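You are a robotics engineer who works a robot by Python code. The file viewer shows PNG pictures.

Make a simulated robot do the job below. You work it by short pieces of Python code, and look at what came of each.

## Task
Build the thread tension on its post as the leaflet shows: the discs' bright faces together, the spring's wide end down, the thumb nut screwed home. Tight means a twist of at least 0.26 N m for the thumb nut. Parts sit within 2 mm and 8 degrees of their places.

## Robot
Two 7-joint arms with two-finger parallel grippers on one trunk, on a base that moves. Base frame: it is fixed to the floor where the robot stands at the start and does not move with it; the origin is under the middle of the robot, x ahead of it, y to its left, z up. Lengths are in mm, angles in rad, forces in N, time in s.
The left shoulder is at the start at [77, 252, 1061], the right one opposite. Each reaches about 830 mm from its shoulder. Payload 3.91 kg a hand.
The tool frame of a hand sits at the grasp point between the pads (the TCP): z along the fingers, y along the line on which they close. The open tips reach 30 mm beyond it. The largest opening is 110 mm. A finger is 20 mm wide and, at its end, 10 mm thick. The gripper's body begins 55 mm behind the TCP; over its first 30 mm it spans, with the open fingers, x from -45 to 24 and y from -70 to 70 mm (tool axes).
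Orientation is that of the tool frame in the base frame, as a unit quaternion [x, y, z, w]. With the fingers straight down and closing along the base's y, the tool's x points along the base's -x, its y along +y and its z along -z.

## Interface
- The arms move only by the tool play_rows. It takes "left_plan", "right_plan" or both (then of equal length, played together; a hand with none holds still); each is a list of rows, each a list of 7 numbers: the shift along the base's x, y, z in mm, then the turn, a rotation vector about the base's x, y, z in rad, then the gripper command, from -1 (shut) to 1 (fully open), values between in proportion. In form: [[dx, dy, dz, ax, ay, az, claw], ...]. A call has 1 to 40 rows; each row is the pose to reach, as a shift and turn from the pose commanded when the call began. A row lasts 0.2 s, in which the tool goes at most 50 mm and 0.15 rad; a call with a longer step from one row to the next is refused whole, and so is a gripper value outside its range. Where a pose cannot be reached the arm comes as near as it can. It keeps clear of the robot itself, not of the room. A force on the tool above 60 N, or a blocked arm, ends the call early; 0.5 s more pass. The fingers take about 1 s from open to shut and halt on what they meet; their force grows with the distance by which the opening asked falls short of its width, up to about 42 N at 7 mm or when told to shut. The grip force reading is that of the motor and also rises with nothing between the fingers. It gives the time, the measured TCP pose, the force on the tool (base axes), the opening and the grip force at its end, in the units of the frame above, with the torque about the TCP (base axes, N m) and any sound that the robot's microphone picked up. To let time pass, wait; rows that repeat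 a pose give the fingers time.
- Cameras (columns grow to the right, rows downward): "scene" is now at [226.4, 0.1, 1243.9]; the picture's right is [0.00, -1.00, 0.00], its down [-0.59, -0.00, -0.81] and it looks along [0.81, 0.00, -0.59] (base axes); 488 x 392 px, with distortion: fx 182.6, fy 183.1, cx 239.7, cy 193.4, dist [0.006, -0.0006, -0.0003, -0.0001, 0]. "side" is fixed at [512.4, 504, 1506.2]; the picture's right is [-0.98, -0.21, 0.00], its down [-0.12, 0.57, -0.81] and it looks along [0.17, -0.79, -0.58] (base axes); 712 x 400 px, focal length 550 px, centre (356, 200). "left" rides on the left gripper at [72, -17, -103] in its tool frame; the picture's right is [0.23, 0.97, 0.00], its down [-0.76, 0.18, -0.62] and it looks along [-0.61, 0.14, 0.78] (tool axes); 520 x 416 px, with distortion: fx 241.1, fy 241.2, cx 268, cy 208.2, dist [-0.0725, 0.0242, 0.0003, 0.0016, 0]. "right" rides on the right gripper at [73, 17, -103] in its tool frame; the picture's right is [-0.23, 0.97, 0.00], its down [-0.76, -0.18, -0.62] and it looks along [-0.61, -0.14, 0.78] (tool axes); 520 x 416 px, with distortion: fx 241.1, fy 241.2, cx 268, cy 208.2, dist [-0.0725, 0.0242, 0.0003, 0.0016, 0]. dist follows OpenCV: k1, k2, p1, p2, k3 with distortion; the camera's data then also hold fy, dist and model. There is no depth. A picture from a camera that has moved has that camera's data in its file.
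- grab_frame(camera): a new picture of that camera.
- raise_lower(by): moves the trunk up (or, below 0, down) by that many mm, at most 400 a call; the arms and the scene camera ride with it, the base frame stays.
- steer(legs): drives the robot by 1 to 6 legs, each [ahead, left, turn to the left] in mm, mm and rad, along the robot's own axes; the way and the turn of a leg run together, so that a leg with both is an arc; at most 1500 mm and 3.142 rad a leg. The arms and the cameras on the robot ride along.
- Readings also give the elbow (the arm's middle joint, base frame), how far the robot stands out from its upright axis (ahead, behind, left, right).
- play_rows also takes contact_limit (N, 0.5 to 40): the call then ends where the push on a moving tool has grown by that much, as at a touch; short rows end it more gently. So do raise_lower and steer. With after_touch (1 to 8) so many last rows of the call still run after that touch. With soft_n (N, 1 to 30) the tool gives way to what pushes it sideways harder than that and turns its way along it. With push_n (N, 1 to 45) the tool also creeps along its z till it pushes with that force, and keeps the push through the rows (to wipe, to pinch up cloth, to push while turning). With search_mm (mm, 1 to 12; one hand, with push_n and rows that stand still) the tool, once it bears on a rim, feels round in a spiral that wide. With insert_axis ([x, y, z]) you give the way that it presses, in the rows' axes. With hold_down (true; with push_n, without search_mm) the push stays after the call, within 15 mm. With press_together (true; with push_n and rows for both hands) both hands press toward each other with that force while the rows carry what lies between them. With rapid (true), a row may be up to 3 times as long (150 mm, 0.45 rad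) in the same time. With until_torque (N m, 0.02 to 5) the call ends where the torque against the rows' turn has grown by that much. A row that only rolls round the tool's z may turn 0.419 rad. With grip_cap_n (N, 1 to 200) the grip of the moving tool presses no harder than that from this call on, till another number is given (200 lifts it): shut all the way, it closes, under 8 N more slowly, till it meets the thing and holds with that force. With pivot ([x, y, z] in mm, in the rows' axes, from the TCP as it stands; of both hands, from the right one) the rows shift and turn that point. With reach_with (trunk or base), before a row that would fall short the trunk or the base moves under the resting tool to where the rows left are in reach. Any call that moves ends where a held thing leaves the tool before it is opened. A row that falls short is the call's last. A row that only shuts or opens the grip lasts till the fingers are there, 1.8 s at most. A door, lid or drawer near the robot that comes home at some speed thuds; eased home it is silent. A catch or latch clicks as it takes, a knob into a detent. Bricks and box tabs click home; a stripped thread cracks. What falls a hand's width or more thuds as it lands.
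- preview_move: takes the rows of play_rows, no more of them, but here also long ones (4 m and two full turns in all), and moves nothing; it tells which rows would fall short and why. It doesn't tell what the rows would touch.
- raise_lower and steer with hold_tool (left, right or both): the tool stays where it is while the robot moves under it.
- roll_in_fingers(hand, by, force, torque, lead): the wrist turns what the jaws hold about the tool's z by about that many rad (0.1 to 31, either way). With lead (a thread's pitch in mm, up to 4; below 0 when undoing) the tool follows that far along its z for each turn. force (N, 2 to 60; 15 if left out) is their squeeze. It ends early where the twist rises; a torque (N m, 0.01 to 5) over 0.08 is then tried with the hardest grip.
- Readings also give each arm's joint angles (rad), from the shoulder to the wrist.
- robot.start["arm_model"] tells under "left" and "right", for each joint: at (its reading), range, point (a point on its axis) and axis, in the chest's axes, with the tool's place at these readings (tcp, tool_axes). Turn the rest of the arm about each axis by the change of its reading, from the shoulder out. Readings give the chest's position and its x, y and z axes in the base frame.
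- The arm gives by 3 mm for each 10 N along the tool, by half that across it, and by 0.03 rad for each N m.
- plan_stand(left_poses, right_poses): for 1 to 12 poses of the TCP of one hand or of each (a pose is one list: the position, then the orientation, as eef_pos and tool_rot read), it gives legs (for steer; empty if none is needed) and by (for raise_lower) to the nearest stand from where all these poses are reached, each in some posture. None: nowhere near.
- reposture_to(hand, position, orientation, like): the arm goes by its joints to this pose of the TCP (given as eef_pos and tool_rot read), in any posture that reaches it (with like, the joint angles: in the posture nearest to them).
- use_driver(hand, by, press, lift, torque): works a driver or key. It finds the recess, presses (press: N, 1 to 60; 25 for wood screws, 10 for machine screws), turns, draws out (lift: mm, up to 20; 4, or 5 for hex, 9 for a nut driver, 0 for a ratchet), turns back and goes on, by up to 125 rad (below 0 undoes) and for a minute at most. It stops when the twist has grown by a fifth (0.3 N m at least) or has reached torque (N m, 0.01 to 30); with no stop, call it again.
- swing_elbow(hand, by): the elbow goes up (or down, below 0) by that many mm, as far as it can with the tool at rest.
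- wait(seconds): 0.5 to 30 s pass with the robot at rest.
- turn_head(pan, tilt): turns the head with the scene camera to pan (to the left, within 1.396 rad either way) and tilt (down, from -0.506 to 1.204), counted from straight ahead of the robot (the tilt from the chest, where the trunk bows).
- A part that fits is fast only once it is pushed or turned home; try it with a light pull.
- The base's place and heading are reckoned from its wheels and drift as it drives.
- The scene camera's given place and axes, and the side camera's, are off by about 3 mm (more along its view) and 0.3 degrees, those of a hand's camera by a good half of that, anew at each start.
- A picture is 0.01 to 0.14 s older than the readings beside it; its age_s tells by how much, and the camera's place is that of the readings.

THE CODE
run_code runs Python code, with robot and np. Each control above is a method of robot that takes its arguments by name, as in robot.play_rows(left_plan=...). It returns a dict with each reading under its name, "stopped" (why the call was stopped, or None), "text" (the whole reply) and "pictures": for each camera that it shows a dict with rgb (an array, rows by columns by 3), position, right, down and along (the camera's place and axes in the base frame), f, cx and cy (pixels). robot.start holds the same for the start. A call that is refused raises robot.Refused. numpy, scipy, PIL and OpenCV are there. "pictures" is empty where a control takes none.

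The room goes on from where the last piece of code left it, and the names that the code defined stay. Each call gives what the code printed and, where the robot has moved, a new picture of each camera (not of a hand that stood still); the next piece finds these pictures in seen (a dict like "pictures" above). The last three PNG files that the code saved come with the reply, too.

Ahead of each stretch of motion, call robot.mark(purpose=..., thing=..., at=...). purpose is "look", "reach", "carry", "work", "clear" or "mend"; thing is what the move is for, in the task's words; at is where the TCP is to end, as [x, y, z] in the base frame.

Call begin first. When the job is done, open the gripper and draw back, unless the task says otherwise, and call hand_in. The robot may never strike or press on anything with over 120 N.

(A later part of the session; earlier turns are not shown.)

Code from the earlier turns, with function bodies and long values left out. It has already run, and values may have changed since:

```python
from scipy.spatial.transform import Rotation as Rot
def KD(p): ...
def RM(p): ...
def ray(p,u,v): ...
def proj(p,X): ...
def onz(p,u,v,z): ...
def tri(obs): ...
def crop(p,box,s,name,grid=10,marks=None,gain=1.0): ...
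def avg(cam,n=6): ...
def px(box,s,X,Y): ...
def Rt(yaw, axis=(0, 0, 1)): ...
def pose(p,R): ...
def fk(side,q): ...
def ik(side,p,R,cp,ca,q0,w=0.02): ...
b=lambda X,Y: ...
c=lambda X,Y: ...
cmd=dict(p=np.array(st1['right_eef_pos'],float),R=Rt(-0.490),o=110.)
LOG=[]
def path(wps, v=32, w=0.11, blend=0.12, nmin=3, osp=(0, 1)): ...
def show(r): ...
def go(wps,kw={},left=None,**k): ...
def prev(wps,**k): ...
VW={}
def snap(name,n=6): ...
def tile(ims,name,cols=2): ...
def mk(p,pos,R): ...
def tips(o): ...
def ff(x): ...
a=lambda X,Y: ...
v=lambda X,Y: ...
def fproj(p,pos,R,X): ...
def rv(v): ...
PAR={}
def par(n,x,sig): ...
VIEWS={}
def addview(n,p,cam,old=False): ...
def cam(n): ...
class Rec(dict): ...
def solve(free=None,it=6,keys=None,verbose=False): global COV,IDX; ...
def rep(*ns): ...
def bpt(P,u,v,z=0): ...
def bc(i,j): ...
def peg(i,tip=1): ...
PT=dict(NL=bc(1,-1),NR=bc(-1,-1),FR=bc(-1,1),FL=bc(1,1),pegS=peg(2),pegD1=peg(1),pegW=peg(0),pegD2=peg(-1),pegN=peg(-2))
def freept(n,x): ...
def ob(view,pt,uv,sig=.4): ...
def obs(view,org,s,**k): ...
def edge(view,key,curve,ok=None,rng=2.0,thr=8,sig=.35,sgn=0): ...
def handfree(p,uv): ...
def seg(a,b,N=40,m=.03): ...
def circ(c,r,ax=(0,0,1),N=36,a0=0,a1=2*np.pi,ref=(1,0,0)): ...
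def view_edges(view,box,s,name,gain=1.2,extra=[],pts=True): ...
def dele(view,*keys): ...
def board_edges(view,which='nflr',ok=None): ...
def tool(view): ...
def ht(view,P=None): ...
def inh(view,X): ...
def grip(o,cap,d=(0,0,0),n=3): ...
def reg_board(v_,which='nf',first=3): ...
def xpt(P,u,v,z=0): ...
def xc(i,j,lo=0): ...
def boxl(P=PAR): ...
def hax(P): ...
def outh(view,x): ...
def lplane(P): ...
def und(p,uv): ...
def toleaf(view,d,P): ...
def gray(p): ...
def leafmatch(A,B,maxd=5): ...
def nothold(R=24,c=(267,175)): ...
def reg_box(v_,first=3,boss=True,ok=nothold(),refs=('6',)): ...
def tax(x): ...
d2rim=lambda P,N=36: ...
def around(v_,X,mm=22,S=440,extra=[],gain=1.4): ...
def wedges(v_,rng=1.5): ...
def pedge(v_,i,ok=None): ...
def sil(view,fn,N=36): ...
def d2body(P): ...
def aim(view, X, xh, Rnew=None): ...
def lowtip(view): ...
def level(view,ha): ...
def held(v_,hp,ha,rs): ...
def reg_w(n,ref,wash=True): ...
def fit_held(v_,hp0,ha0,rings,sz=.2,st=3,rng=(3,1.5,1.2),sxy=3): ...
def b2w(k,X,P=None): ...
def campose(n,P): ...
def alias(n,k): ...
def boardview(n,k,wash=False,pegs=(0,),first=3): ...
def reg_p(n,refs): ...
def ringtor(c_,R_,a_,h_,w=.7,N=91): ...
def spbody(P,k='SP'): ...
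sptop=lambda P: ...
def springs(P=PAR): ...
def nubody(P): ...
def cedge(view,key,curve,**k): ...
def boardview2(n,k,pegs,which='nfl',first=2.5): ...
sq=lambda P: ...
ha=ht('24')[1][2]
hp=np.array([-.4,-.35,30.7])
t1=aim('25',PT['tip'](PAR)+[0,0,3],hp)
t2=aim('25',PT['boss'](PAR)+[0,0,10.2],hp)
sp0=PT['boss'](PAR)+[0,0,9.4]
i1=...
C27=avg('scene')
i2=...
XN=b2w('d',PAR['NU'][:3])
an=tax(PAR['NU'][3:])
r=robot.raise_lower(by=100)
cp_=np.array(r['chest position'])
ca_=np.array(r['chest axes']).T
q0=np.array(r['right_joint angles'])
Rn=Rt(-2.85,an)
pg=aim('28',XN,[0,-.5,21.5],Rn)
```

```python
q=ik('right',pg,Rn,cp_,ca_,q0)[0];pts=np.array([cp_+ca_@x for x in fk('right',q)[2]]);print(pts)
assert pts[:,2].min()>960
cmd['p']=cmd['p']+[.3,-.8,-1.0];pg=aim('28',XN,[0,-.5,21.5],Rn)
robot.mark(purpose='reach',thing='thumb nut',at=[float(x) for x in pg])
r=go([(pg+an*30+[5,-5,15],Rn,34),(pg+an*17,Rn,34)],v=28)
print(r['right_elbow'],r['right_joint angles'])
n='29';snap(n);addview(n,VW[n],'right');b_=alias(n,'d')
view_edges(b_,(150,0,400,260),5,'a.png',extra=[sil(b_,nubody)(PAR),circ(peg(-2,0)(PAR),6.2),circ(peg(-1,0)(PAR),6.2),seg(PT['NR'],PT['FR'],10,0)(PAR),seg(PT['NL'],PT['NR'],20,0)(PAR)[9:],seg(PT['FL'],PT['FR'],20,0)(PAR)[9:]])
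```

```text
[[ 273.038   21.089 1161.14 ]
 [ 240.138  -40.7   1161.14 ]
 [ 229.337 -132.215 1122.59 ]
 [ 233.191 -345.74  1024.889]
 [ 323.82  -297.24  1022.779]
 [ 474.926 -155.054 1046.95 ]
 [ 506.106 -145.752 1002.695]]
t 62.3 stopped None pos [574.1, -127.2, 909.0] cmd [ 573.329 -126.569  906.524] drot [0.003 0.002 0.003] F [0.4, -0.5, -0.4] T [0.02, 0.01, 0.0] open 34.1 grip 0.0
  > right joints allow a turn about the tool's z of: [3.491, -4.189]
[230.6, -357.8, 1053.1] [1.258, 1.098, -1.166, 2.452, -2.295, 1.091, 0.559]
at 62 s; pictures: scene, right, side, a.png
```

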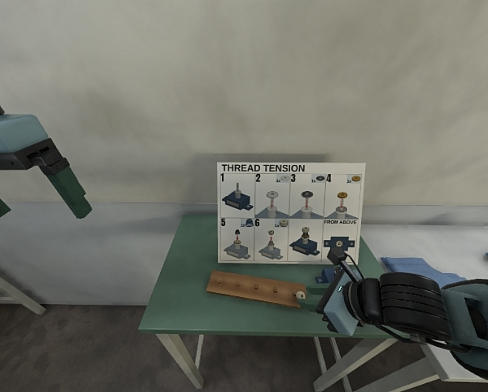

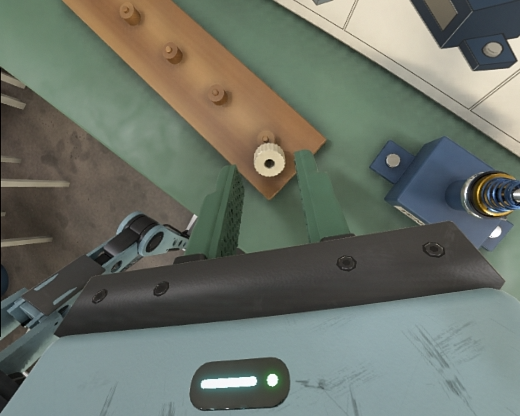

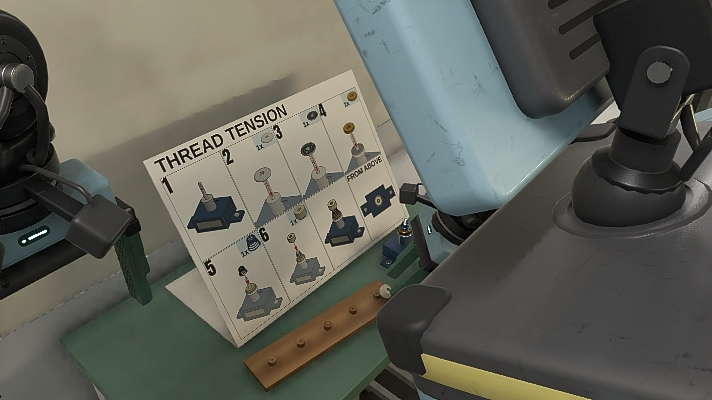

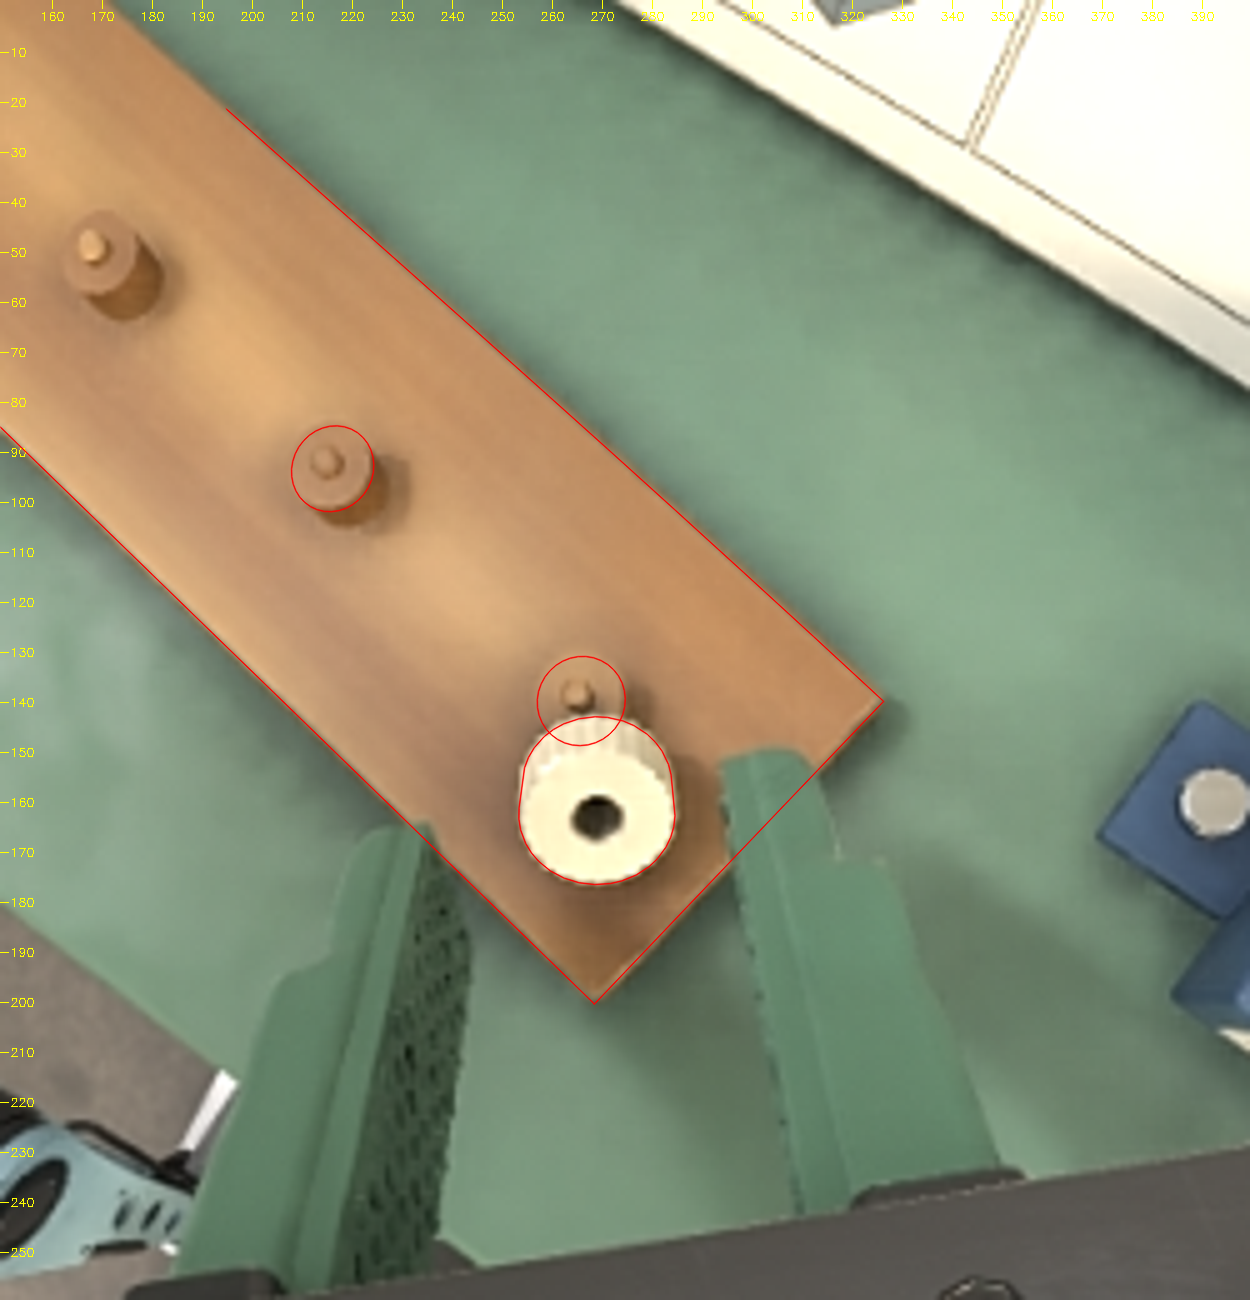

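```python
boardview2('29','d',(0,-1),'nfr',first=1.5)
print([leafmatch(A,'29',3) for A in ('5','10','16')])
crop(VW['29'],(360,120,520,260),8,'b.png',gain=1.2,marks=[proj(cam('29'),x) for x in boxl()+[circ(sp0+[0,0,13],5.4),circ(sp0,10.3),circ(PAR['p_scr'],4.5)]])
def nutedges(v_,rng=1.3):
    edge(v_,'nu',sil(v_,nubody),rng=rng,sig=.4);edge(v_,'nuh',lambda P:circ(P['NU'][:3],P['NUs'][2],tax(P['NU'][3:]),N=14),rng=1.0,sig=.4)
for it in range(2):
    nutedges('29@d');solve(it=2,verbose=True)
rep('NU','NUs','board','bs_d','m_right');print(nubody(PAR)[:,2].min())
XN=b2w('d',PAR['NU'][:3]);an=tax(PAR['NU'][3:])
print(inh('29',XN),an@ht('29')[1],an@tool('29')[1].as_matrix())
tile([around(v_,PAR['NU'][:3]-[-2,0,5],20,600,gain=1.0) for v_ in ('29@d','5')],'a.png',2)
```

```text
[9, 4, 0]
cost 1315.7172201568005
cost 1314.707292394976
NU [ 597.65 -122.38  874.97  -60.74  -18.35] +- [0.26 0.27 0.52 1.06 0.98]
NUs [10.41 10.46  3.24] +- [0.04 0.13 0.06]
board [675.67 -37.49  91.7  260.53  59.71 859.04] +- [0.27 0.26 0.1  0.28 0.07 0.52]
bs_d [-1.06  1.11 -0.19] +- [0.1  0.1  0.08]
m_right [ 0.54 -1.2   0.44  0.21  0.24 -0.21] +- [0.28 0.37 0.44 0.08 0.09 0.09]
860.8530269475943
[-1.382  0.267 40.316] [ 0.001  0.002 -1.   ] [-0.001  0.001 -1.   ]
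at 62 s; pictures: b.png, a.png
```

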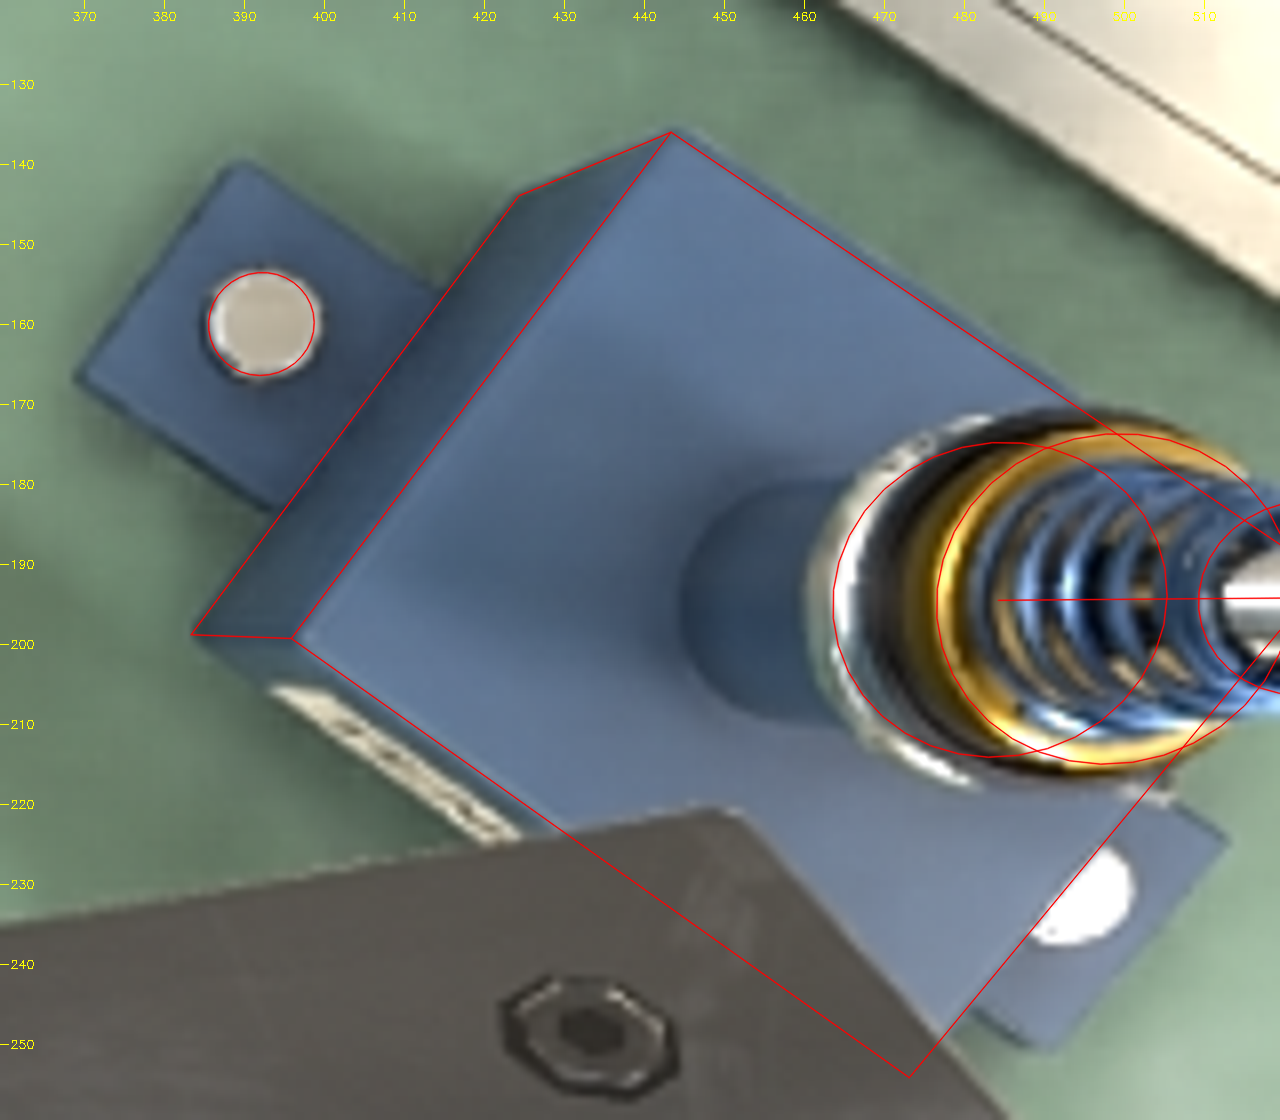

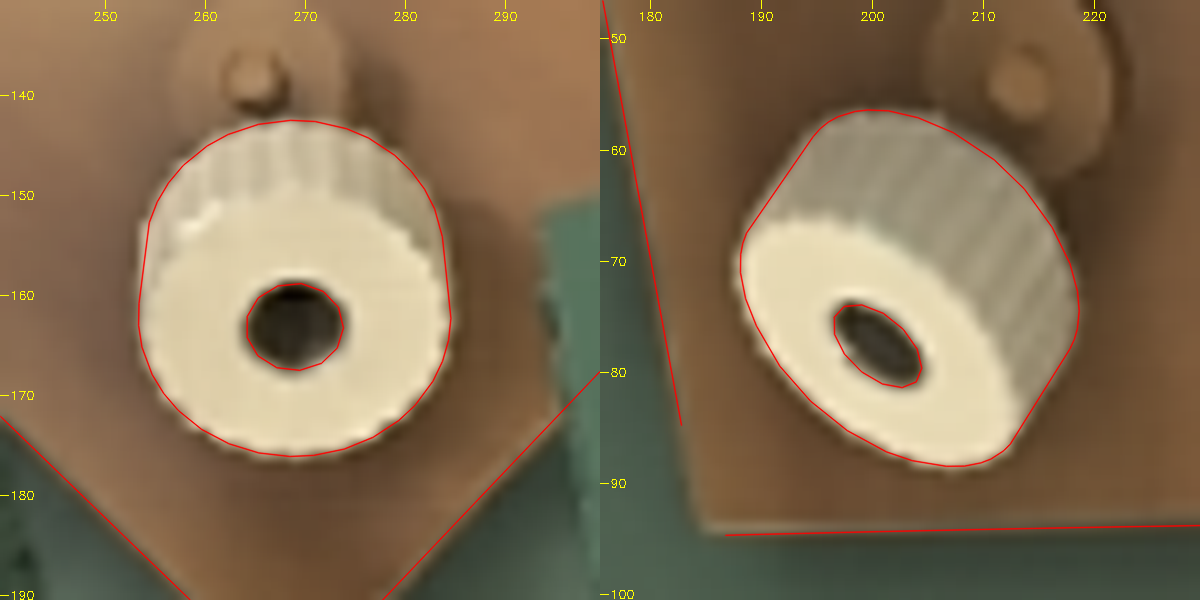

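```python
tgt=aim('29',XN,[-.4,-.3,21.3]);print(tgt-cmd['p'])
r=go([(tgt,cmd['R'],31)],v=4,kw=dict(contact_limit=5))
n='30';snap(n);addview(n,VW[n],'right');boardview2(n,'d',(0,-1),'nfr',first=2.5);print(leafmatch('29',n,3));nutedges('30@d');solve(it=3,verbose=True)
XN=b2w('d',PAR['NU'][:3]);an=tax(PAR['NU'][3:])
print(inh(n,XN),an@ht(n)[1],lowtip(n))
view_edges('30@d',(220,120,320,210),9,'a.png',gain=1)
```

```text
[ 10.219   2.449 -15.889]
t 64.0 stopped None pos [582.6, -123.0, 891.7] cmd [ 583.548 -124.12   890.636] drot [-0.001 -0.003  0.004] F [0.1, 0.0, 0.0] T [-0.01, 0.0, -0.02] open 31.4 grip 0.0
  > right joints allow a turn about the tool's z of: [3.665, -4.363]
8
cost 1356.3937975410083
[ 0.537  0.158 21.479] [ 0.009  0.009 -1.   ] [ 4.637  4.959 16.59  16.911]
at 64 s; pictures: scene, right, side, a.png
```

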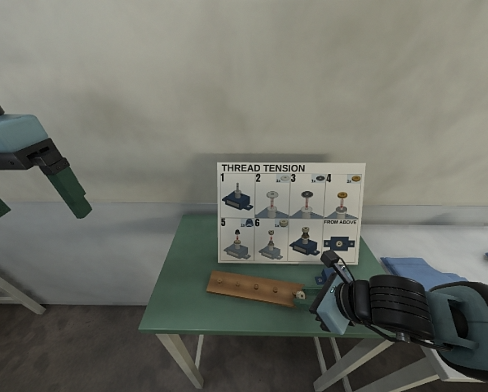

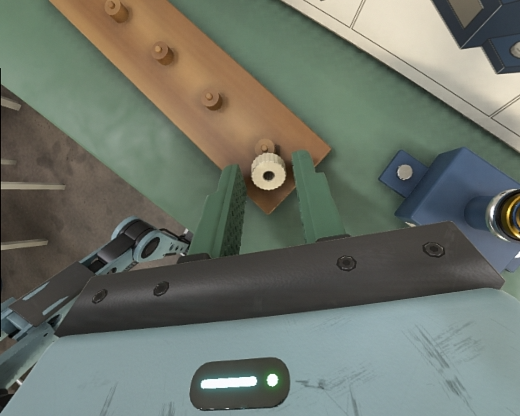

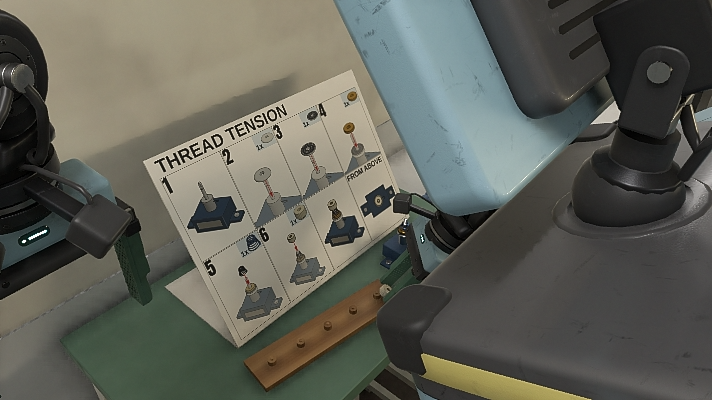

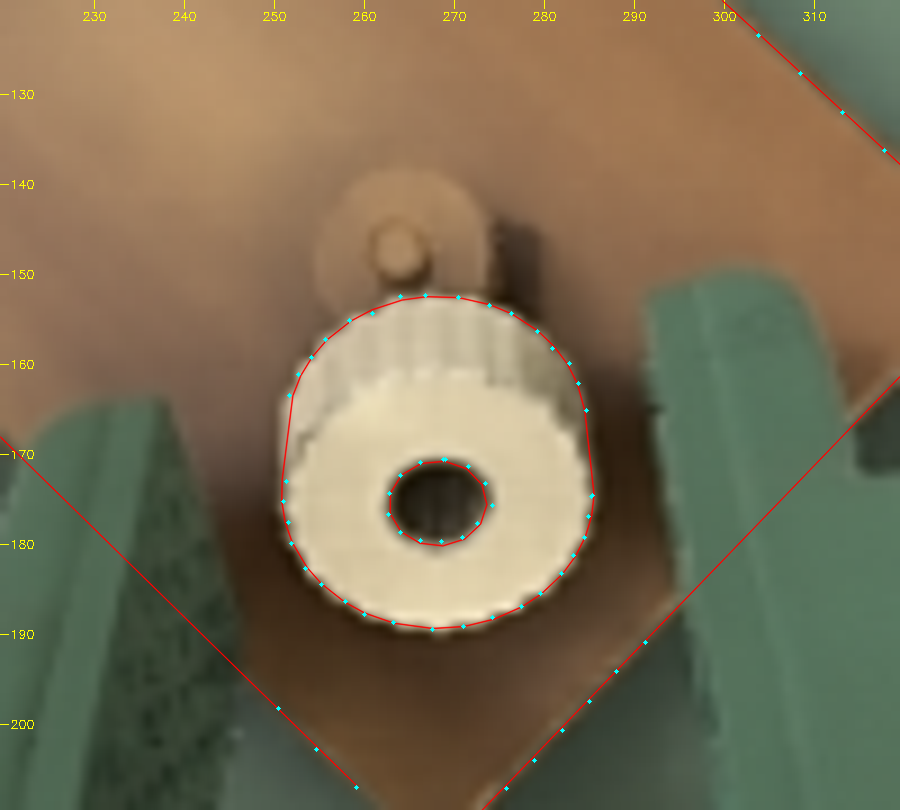

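```python
r=grip(0,14,cmd['R'].apply([.7,.4,0]),n=6)
n='31';snap(n);addview(n,VW[n],'right');boardview2(n,'d',(0,-1),'nfr',first=2.5);print(leafmatch('30',n,3));solve(it=3,verbose=True)
XN=b2w('d',PAR['NU'][:3]);an=tax(PAR['NU'][3:])
print(inh(n,XN),an@ht(n)[1],lowtip(n))
def hnut(P):
    a_=hax(P);c_=P['h'][:3];s=P['NUs'];return np.r_[circ(c_,s[0]-.8,a_,N=121),circ(c_-.8*a_,s[0],a_,N=121),circ(c_-(s[1]-.8)*a_,s[0],a_,N=121),circ(c_-s[1]*a_,s[0]-.8,a_,N=121)]
def fit_nut(v_,hp0,ha0,sz=.3,st=3):
    VIEWS['H']['p']=VW[v_];par('h',[*hp0,-100*ha0[0]/ha0[2],0],[3,3,sz,st,1])
    for g in (2,1.3,1.2):
        edge('H','a',sil('H',hnut),rng=g);edge('H','b',lambda P:circ(P['h'][:3],P['NUs'][2],hax(P),N=14),rng=g)
        solve(free=['h'],keys=lambda k:k[1]=='H')
    rep('h');im=view_edges('H',(230,135,310,205),10,'h.png',gain=1);dele('H','a','b');return PAR['h'][:3].copy(),hax(PAR)
print(fit_nut('30',inh('30',XN),an@ht('30')[1]))
hp,ha=fit_nut(n,inh(n,XN),an@ht(n)[1])
```

```text
t 66.2 stopped None pos [583.4, -124.3, 892.6] cmd [ 584.203 -124.341  891.051] drot [-0.001 -0.003  0.004] F [-1.1, 0.7, 0.0] T [0.02, 0.01, -0.04] open 20.1 grip 11.9
  > right joints allow a turn about the tool's z of: [3.665, -4.363]
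7
cost 1384.9003231435906
[ 0.26  -0.495 21.027] [ 0.008  0.009 -1.   ] [ 4.464  4.769 16.398 16.703]
h [ 0.55  0.15 21.55  1.62  0.67] +- [0.16 0.06 0.25 1.36 0.82]
(array([ 0.549,  0.15 , 21.549]), array([ 0.016,  0.007, -1.   ]))
h [ 0.21 -0.53 21.2   0.46  0.82] +- [0.16 0.07 0.25 1.37 0.85]
at 66 s; pictures: scene, right, side, h.png
```

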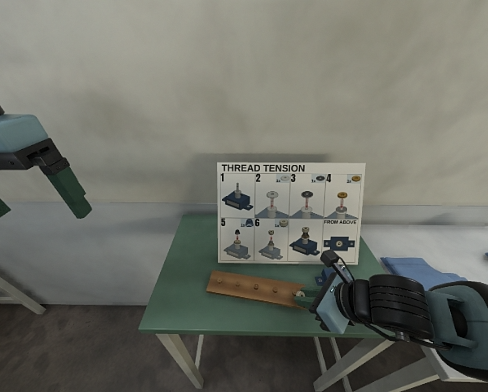

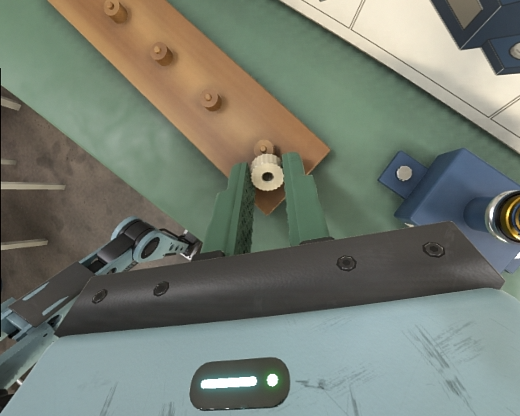

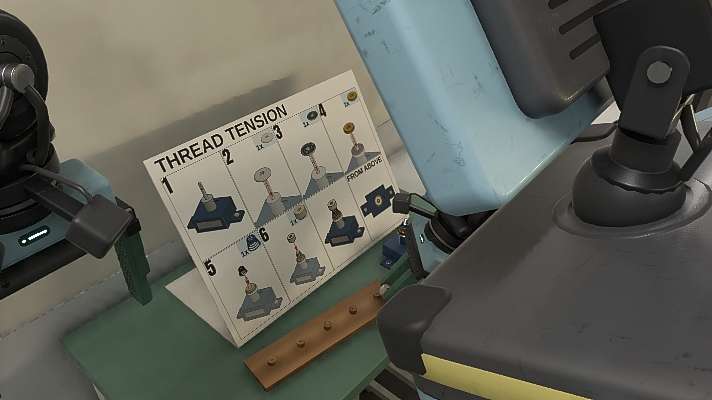

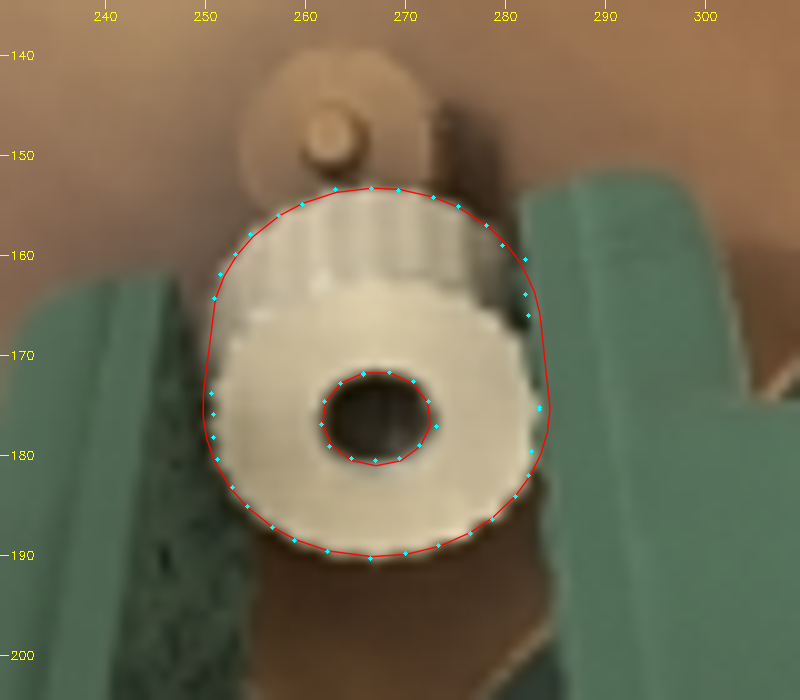

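```python
hp=np.array([.2,-.52,21.15]);ha=np.array([.006,.002,-1.]);hb=hp-ha*12
Rn=Rt(-2.05);tgt=aim('31',PT['tip'](PAR)+[0,0,7],hb,Rn);print(tgt)
robot.mark(purpose='carry',thing='thumb nut',at=[float(x) for x in tgt-[0,0,10]])
Rm=Rt(-2.75,tax(PAR['NU'][3:]*.85))
W=[(cmd['p']+[-10,-4,45],Rm,0),(tgt+[0,12,28],Rn,0),(tgt,Rn,0)]
txt=robot.preview_move(right_plan=path(W,v=26))['text'];print(txt)
assert 'every row' in txt
r=go(W,v=26)
reg_p('32',('25','19'))
hp_,ha_=fit_nut('32',hp,ha,sz=.15)
print(outh('32',hb)-PT['tip'](PAR),ht('32')[1]@ha,ht('32')[0]-cmd['p'],tool('32')[1].as_matrix()[:,2])
view_edges('32',(220,110,320,210),9,'a.png',gain=1,extra=held('32',hp,ha,[(3.24,0),(10,0)])+[circ(PT['tip'](PAR),1.8),circ(PT['boss'](PAR)+[0,0,9.4],10.3)])
```

```text
[ 588.795 -242.421  967.797]
every row is in reach
t 69.6 stopped None pos [589.0, -240.9, 968.7] cmd [ 588.795 -242.421  967.797] drot [-0.005  0.001 -0.005] F [-0.1, -0.1, 0.3] T [0.04, 0.0, -0.01] open 20.1 grip 12.1
  > right joints allow a turn about the tool's z of: [3.491, -2.443]
cost 1412.3903953656084
h [ 0.17 -0.56 21.19 -0.29  0.4 ] +- [0.11 0.06 0.14 1.38 0.86]
[ 1.242 -0.039  7.368] [0.002 0.009 1.   ] [1.42  0.053 0.826] [ 0.    -0.006 -1.   ]
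at 70 s; pictures: scene, right, side, h.png, a.png
```

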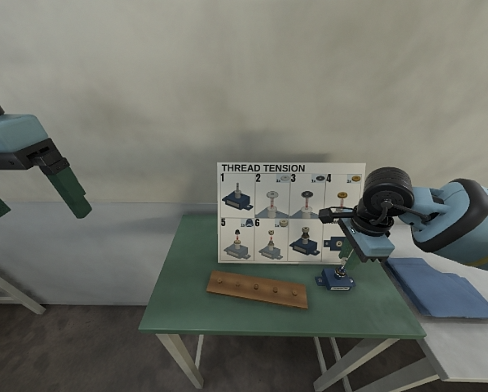

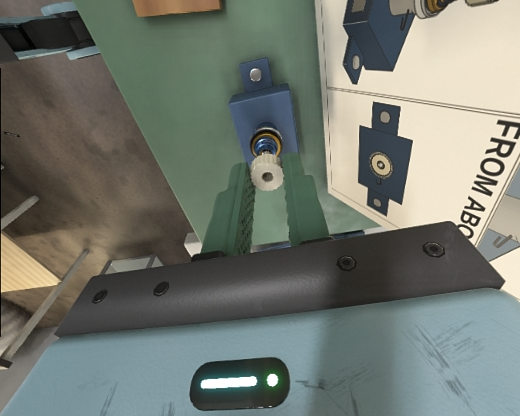

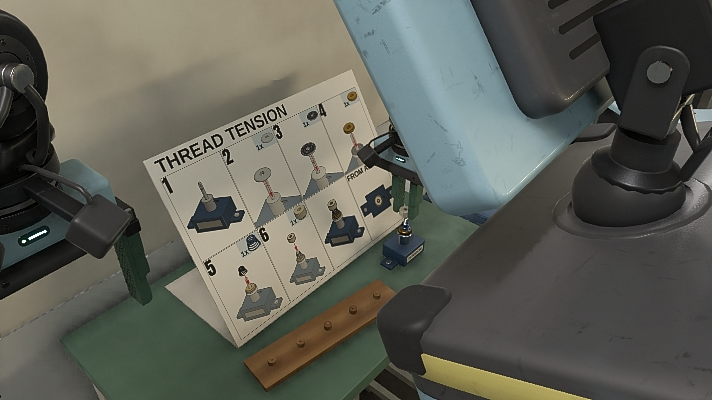

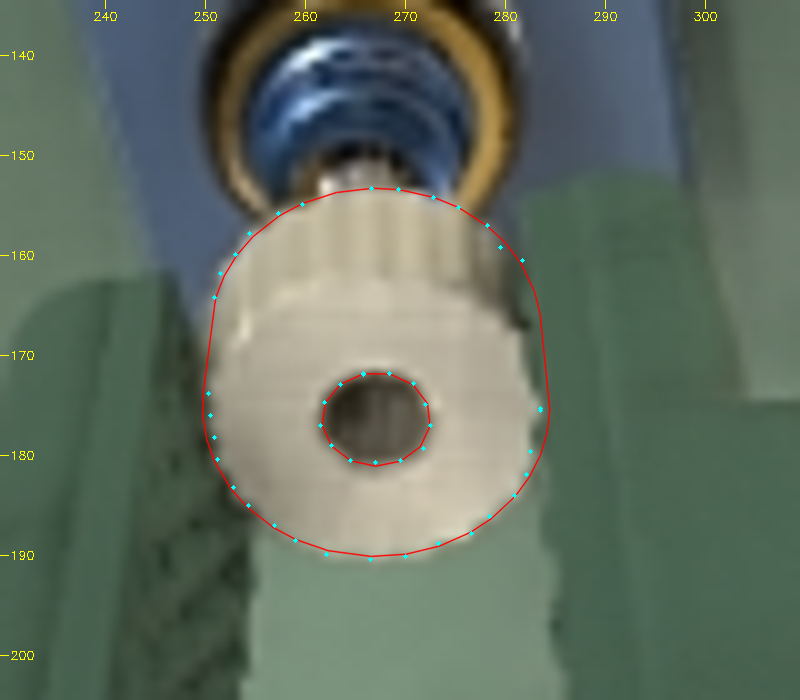

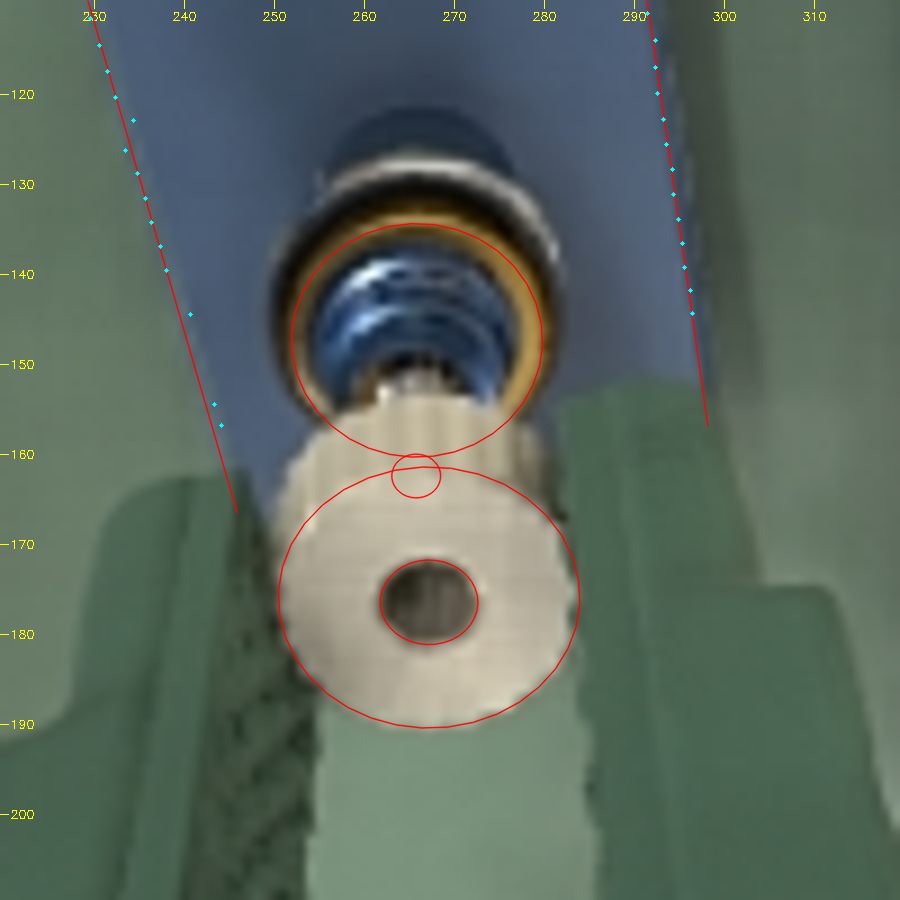

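```python
Rn=Rot.from_rotvec([.003,0,0])*cmd['R']
r=go([(cmd['p']+[-.9,-.05,-5.8],Rn,0)],v=2.5,kw=dict(contact_limit=4))
reg_p('33',('32','20'))
print(outh('33',hb)-PT['tip'](PAR),ht('33')[1]@ha,ht('33')[0]-cmd['p'],tool('33')[1].as_matrix()[:,2])
S33=avg('side');crop(S33,(380,190,430,250),14,'a.png',gain=1.4)
```

```text
t 70.7 stopped None pos [587.8, -242.3, 963.1] cmd [ 587.895 -242.471  961.997] drot [-0.002 -0.002 -0.005] F [-0.3, 0.0, 0.4] T [0.02, 0.01, 0.01] open 20.1 grip 12.5
  > right joints allow a turn about the tool's z of: [3.665, -2.269]
cost 1433.7976554853183
[ 0.195 -0.045  1.527] [-0.002  0.002  1.   ] [ 1.149 -0.119  0.773] [ 0.004  0.001 -1.   ]
at 71 s; pictures: scene, right, side, a.png
```

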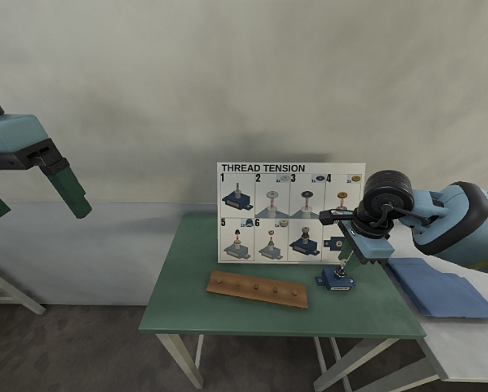

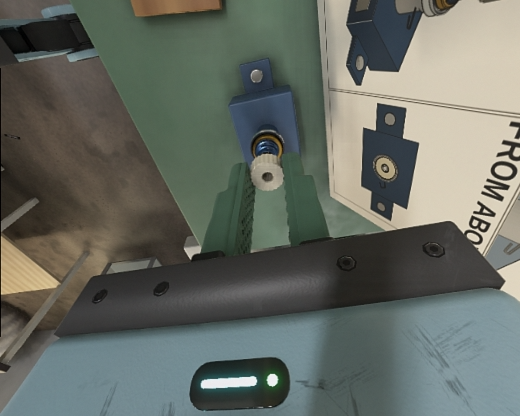

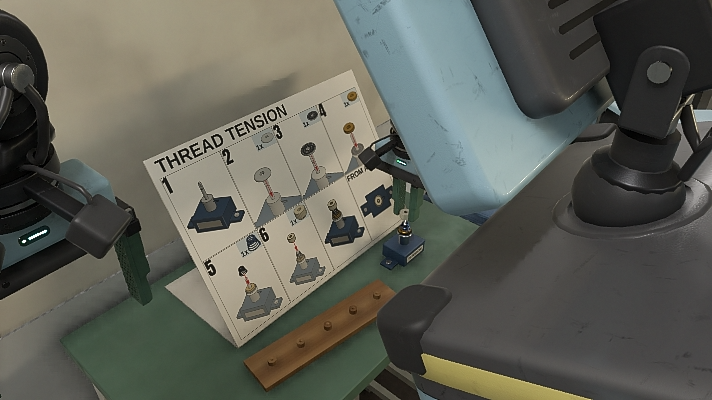

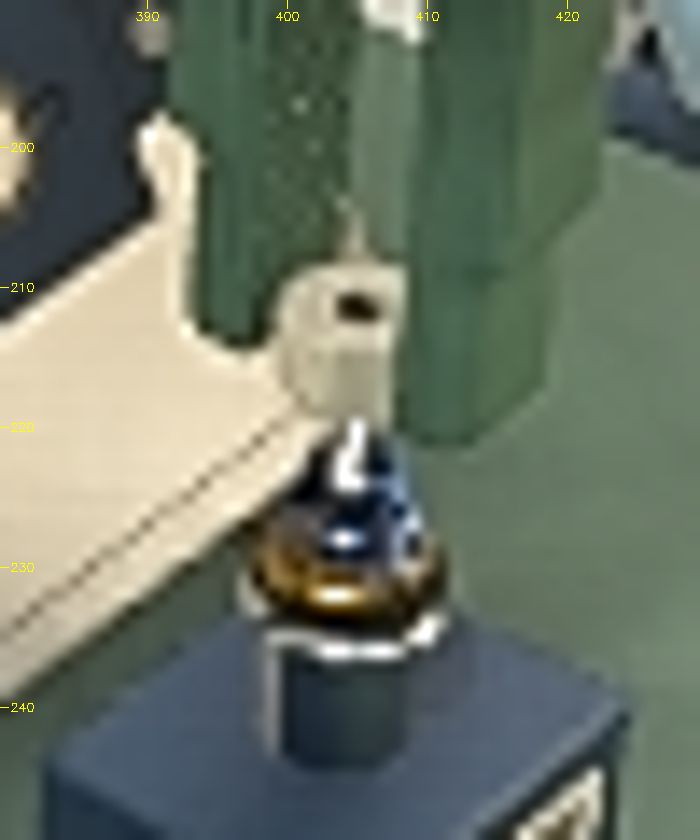

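```python
c0=dict(cmd)
r=go([(cmd['p']+[-.1,0,-11],cmd['R'],0)],v=1.2,kw=dict(contact_limit=3))
cmd['R']=c0['R'];cmd['p'][:2]=c0['p'][:2]
reg_p('34',('33','20'))
print(outh('34',hb)-PT['tip'](PAR),ht('34')[1]@ha,ht('34')[0]-cmd['p'])
hp_,ha_=fit_nut('34',hp,ha,sz=1)
```

```text
t 72.6 stopped stopped in row 7 (right hand): the force on the tool changed by as much as was asked; the commanded pose now lies on the row's line, as far along as the tool got pos [587.2, -243.4, 959.6] cmd [ 587.2 -243.4  959.6] drot [0. 0. 0.] F [0.4, 0.5, -0.2] T [0.01, -0.01, 0.01] open 20.1 grip 12.0
  > right joints allow a turn about the tool's z of: [3.665, -2.269]
  > stopped in row 7 (right hand): the force on the tool changed by as much as was asked; the commanded pose now lies on the row's line, as far along as the tool got
cost 1449.430242724254
[-0.261 -0.207 -3.102] [-0.003  0.002  1.   ] [ 0.635 -0.284 -1.449]
h [ 0.2  -0.64 21.84  3.29  0.57] +- [0.26 0.09 0.44 1.42 0.85]
at 73 s; pictures: scene, right, side, h.png
```

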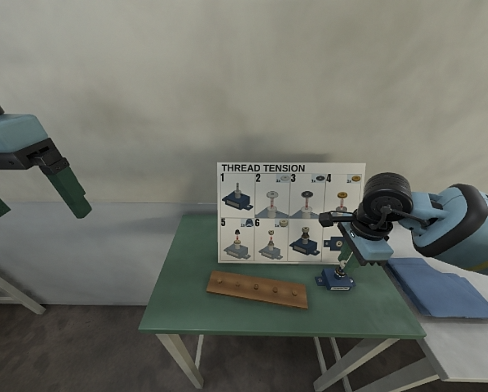

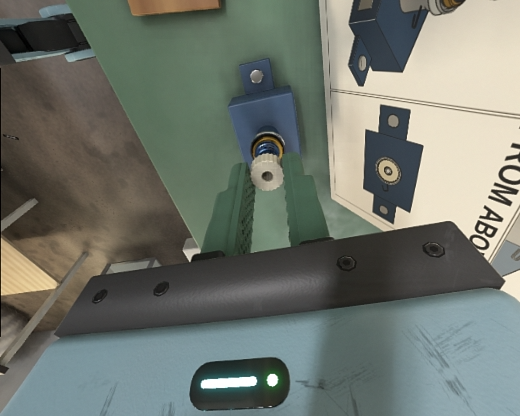

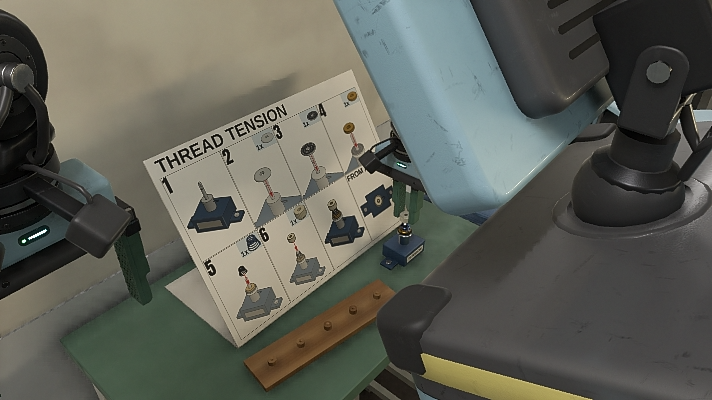

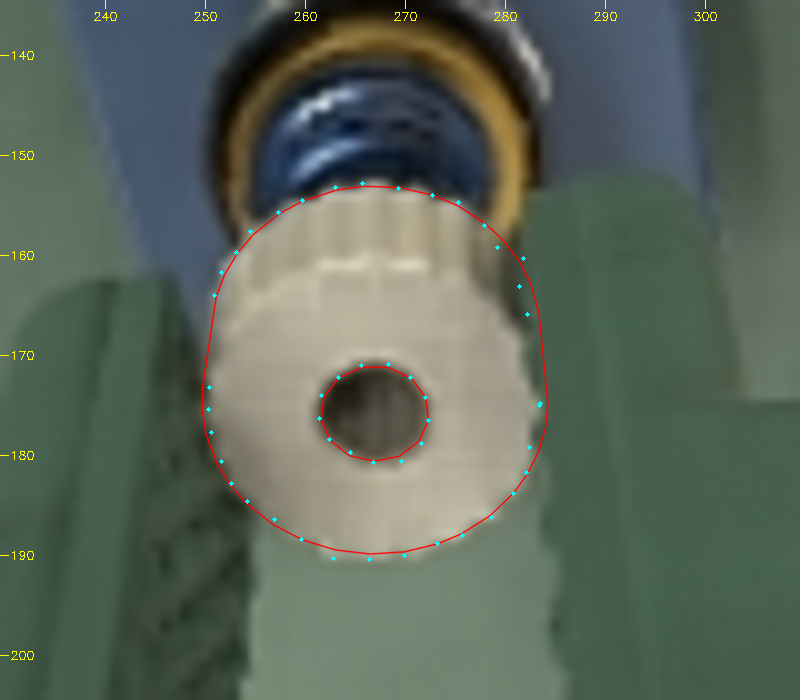

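```python
robot.mark(purpose='work',thing='thumb nut',at=[588.,-242.3,953.])
pv=cmd['R'].apply([.45,.05,0]);N=25
t=np.arange(1,N+1)/N;ang=3.3*(t-.12*np.sin(2*np.pi*t)/(2*np.pi))
rows=[[0,0,0,0,0,-float(a_),-1] for a_ in ang]
r=robot.play_rows(right_plan=rows,push_n=3,until_torque=.15,pivot=[float(x) for x in pv])
cmd.update(p=np.array(r['right_eef_pos']),R=Rot.from_quat(r['right_tool_rot']));show(r);LOG.append((dict(cmd),r))
n='35';snap(n);addview(n,VW[n],'right')
view_edges(n,(180,40,360,220),6,'a.png',gain=1.1,extra=boxl())
hp_,ha_=fit_nut(n,hp,ha,sz=1);print(outh(n,hp_-ha_*12)-PT['tip'](PAR))
```

```text
t 78.0 stopped None pos [589.1, -239.5, 957.5] cmd [ 589.1 -239.5  957.5] drot [0. 0. 0.] F [4.8, 2.3, 1.4] T [-0.01, -0.2, 0.0] open 20.1 grip 12.6
  > right joints allow a turn about the tool's z of: [0.349, -5.585]
h [ 0.54 -0.4  20.97  4.14  0.97] +- [0.25 0.08 0.41 1.39 0.84]
[-0.086  2.408 -4.571]
at 78 s; pictures: scene, right, side, a.png, h.png
```

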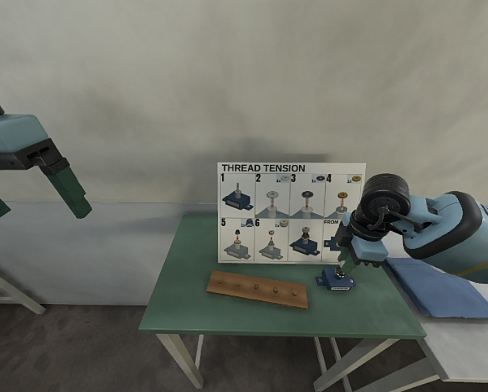

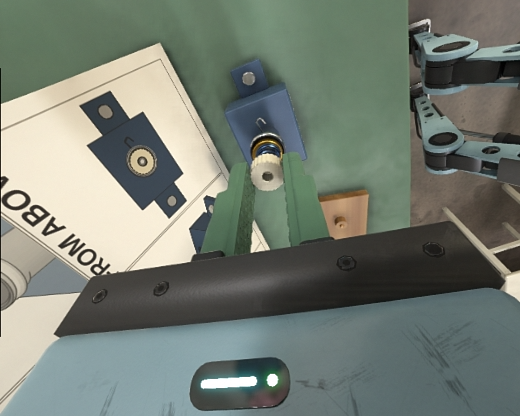

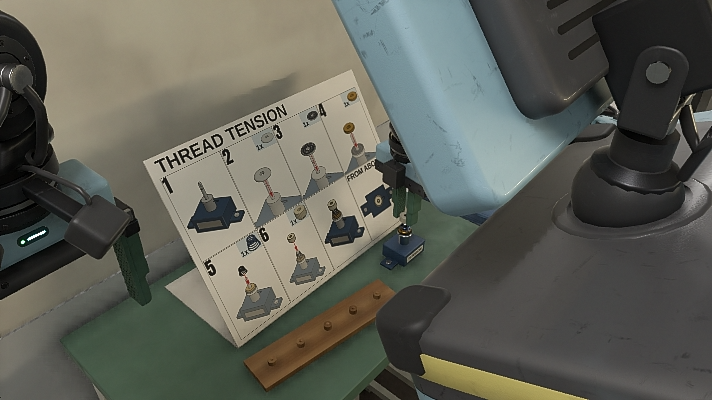

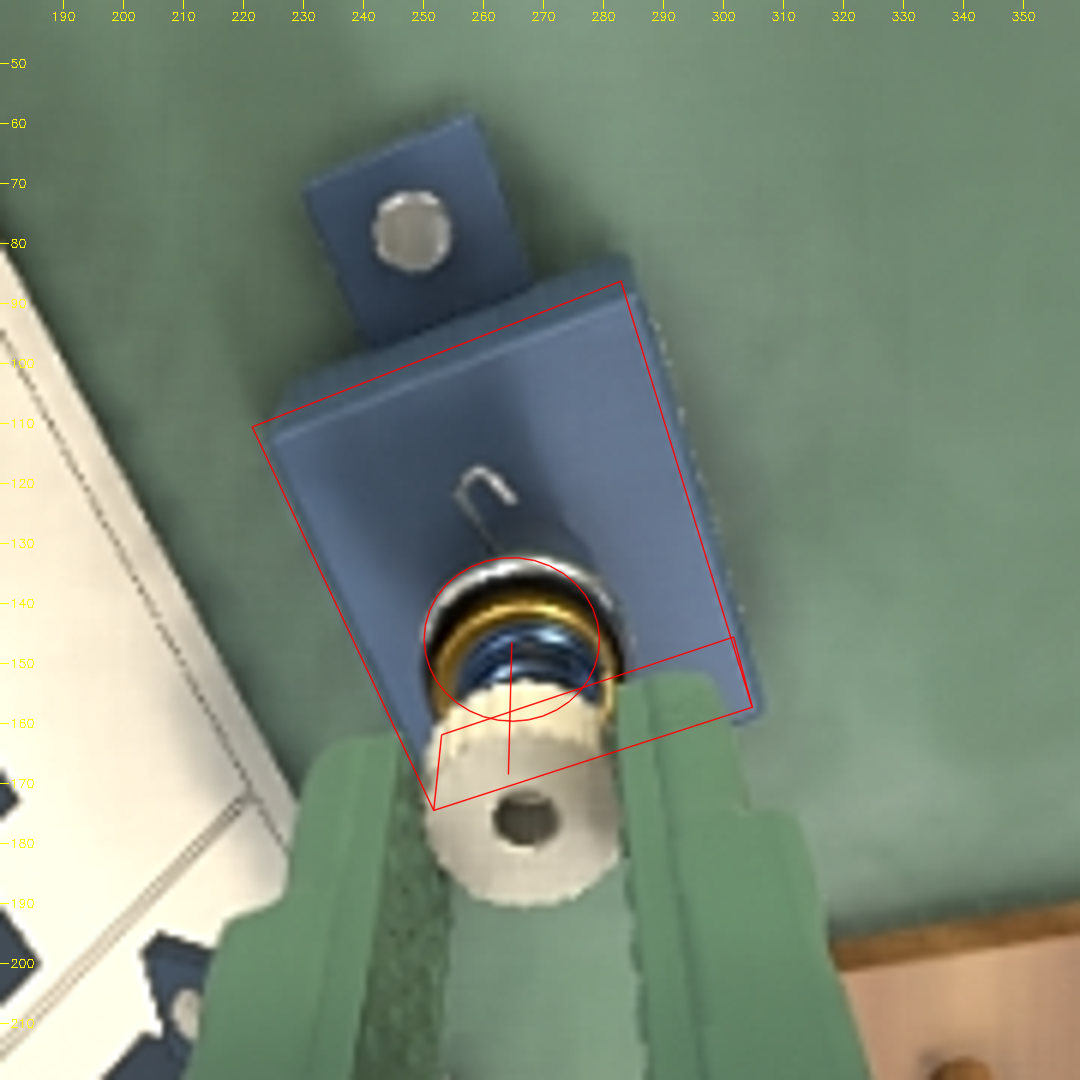

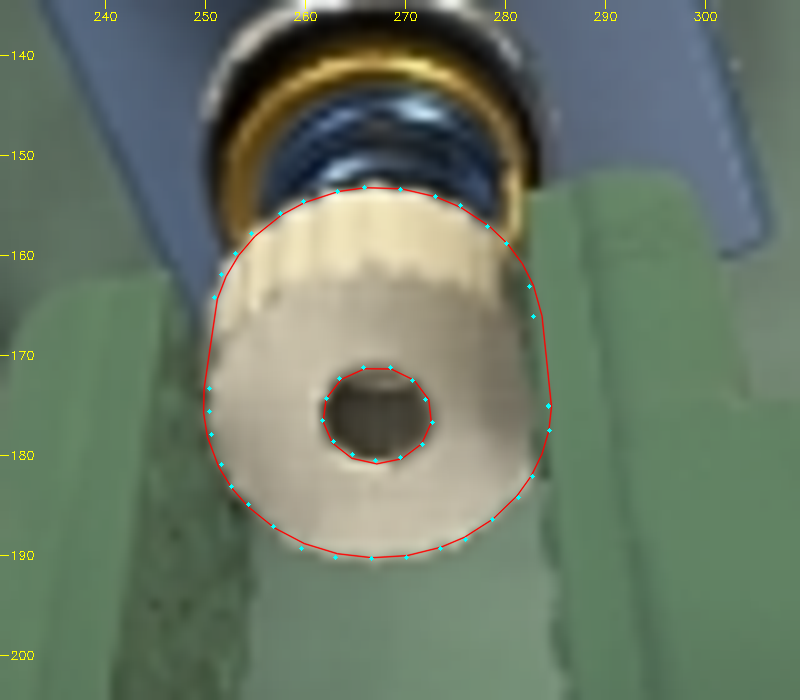

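```python
def reg_any(v_,refs,first=3.5):
    ok=nothold(30,(267,165))
    for it in range(3):
        g=first if it==0 else 1.3
        m=[leafmatch(A,v_,maxd=8 if it==0 else 3) for A in refs]
        if it==0 and sum(m)>6: solve(free=['v_'+v_],it=5,keys=lambda k:k[1]==v_);g=2
        for k,(a1,b1) in dict(xn=('xNL','xNR'),xf=('xFL','xFR'),xl=('xNL','xFL'),xr=('xNR','xFR')).items(): edge(v_,k,seg(PT[a1],PT[b1],20,.06),ok=ok,rng=g,sig=.6)
        solve(free=['v_'+v_],it=4,keys=lambda k:k[1]==v_)
    print(m)
reg_any('35',('32','34','28'));solve(it=4,verbose=True);rep('v_35','v_34','v_33','m_right','post','box')
for n in ('34','35'):
    hp_,ha_=fit_nut(n,hp,ha,sz=.2);print(n,outh(n,hp_)-PT['tip'](PAR),ht(n)[1]@ha_,tool(n)[0],inh(n,tool(n)[0]),tool(n)[1].as_matrix()[:,2])
view_edges('35',(200,60,340,200),7,'a.png',gain=1.1,extra=[circ(PT['tip'](PAR),1.8),circ(PT['boss'](PAR)+[0,0,9.4],10.3),circ(PT['boss'](PAR)+[0,0,.5],12.1)])
```

```text
[22, 21, 33]
cost 1469.6067195741305
v_35 [ 0.1  -0.83  0.44 -0.15  0.08  0.05] +- [0.4  0.42 0.21 0.14 0.14 0.13]
v_34 [ 0.12 -0.07 -0.35  0.06 -0.11 -0.07] +- [0.22 0.21 0.16 0.1  0.09 0.08]
v_33 [-0.29 -0.3   0.6  -0.05 -0.1  -0.13] +- [0.21 0.21 0.16 0.1  0.09 0.08]
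m_right [ 0.18 -1.08  0.14  0.26  0.26 -0.16] +- [0.22 0.3  0.38 0.07 0.08 0.08]
post [ 588.48 -241.66  896.16   10.56  928.35    2.5 ] +- [0.25 0.29 0.62 0.05 0.55 1.  ]
box [ 588.1  -241.35  106.14   58.78   48.21  875.52] +- [0.22 0.24 0.12 0.19 0.08 0.5 ]
h [ 0.57 -0.54 21.22  3.59  0.38] +- [0.13 0.07 0.18 1.4  0.85]
34 [-0.228  0.086  8.657] [0.012 0.027 1.   ] [ 587.644 -242.701  958.805] [-0.577 -0.429 -0.58 ] [ 0.006  0.001 -1.   ]
h [ 0.46 -0.43 21.12  4.16  0.95] +- [0.13 0.06 0.18 1.4  0.84]
35 [-0.143  0.309  7.476] [-0.032 -0.028  0.999] [ 588.948 -240.516  957.531] [-0.577 -0.429 -0.58 ] [ 0.003  0.001 -1.   ]
at 78 s; pictures: h.png, a.png
```

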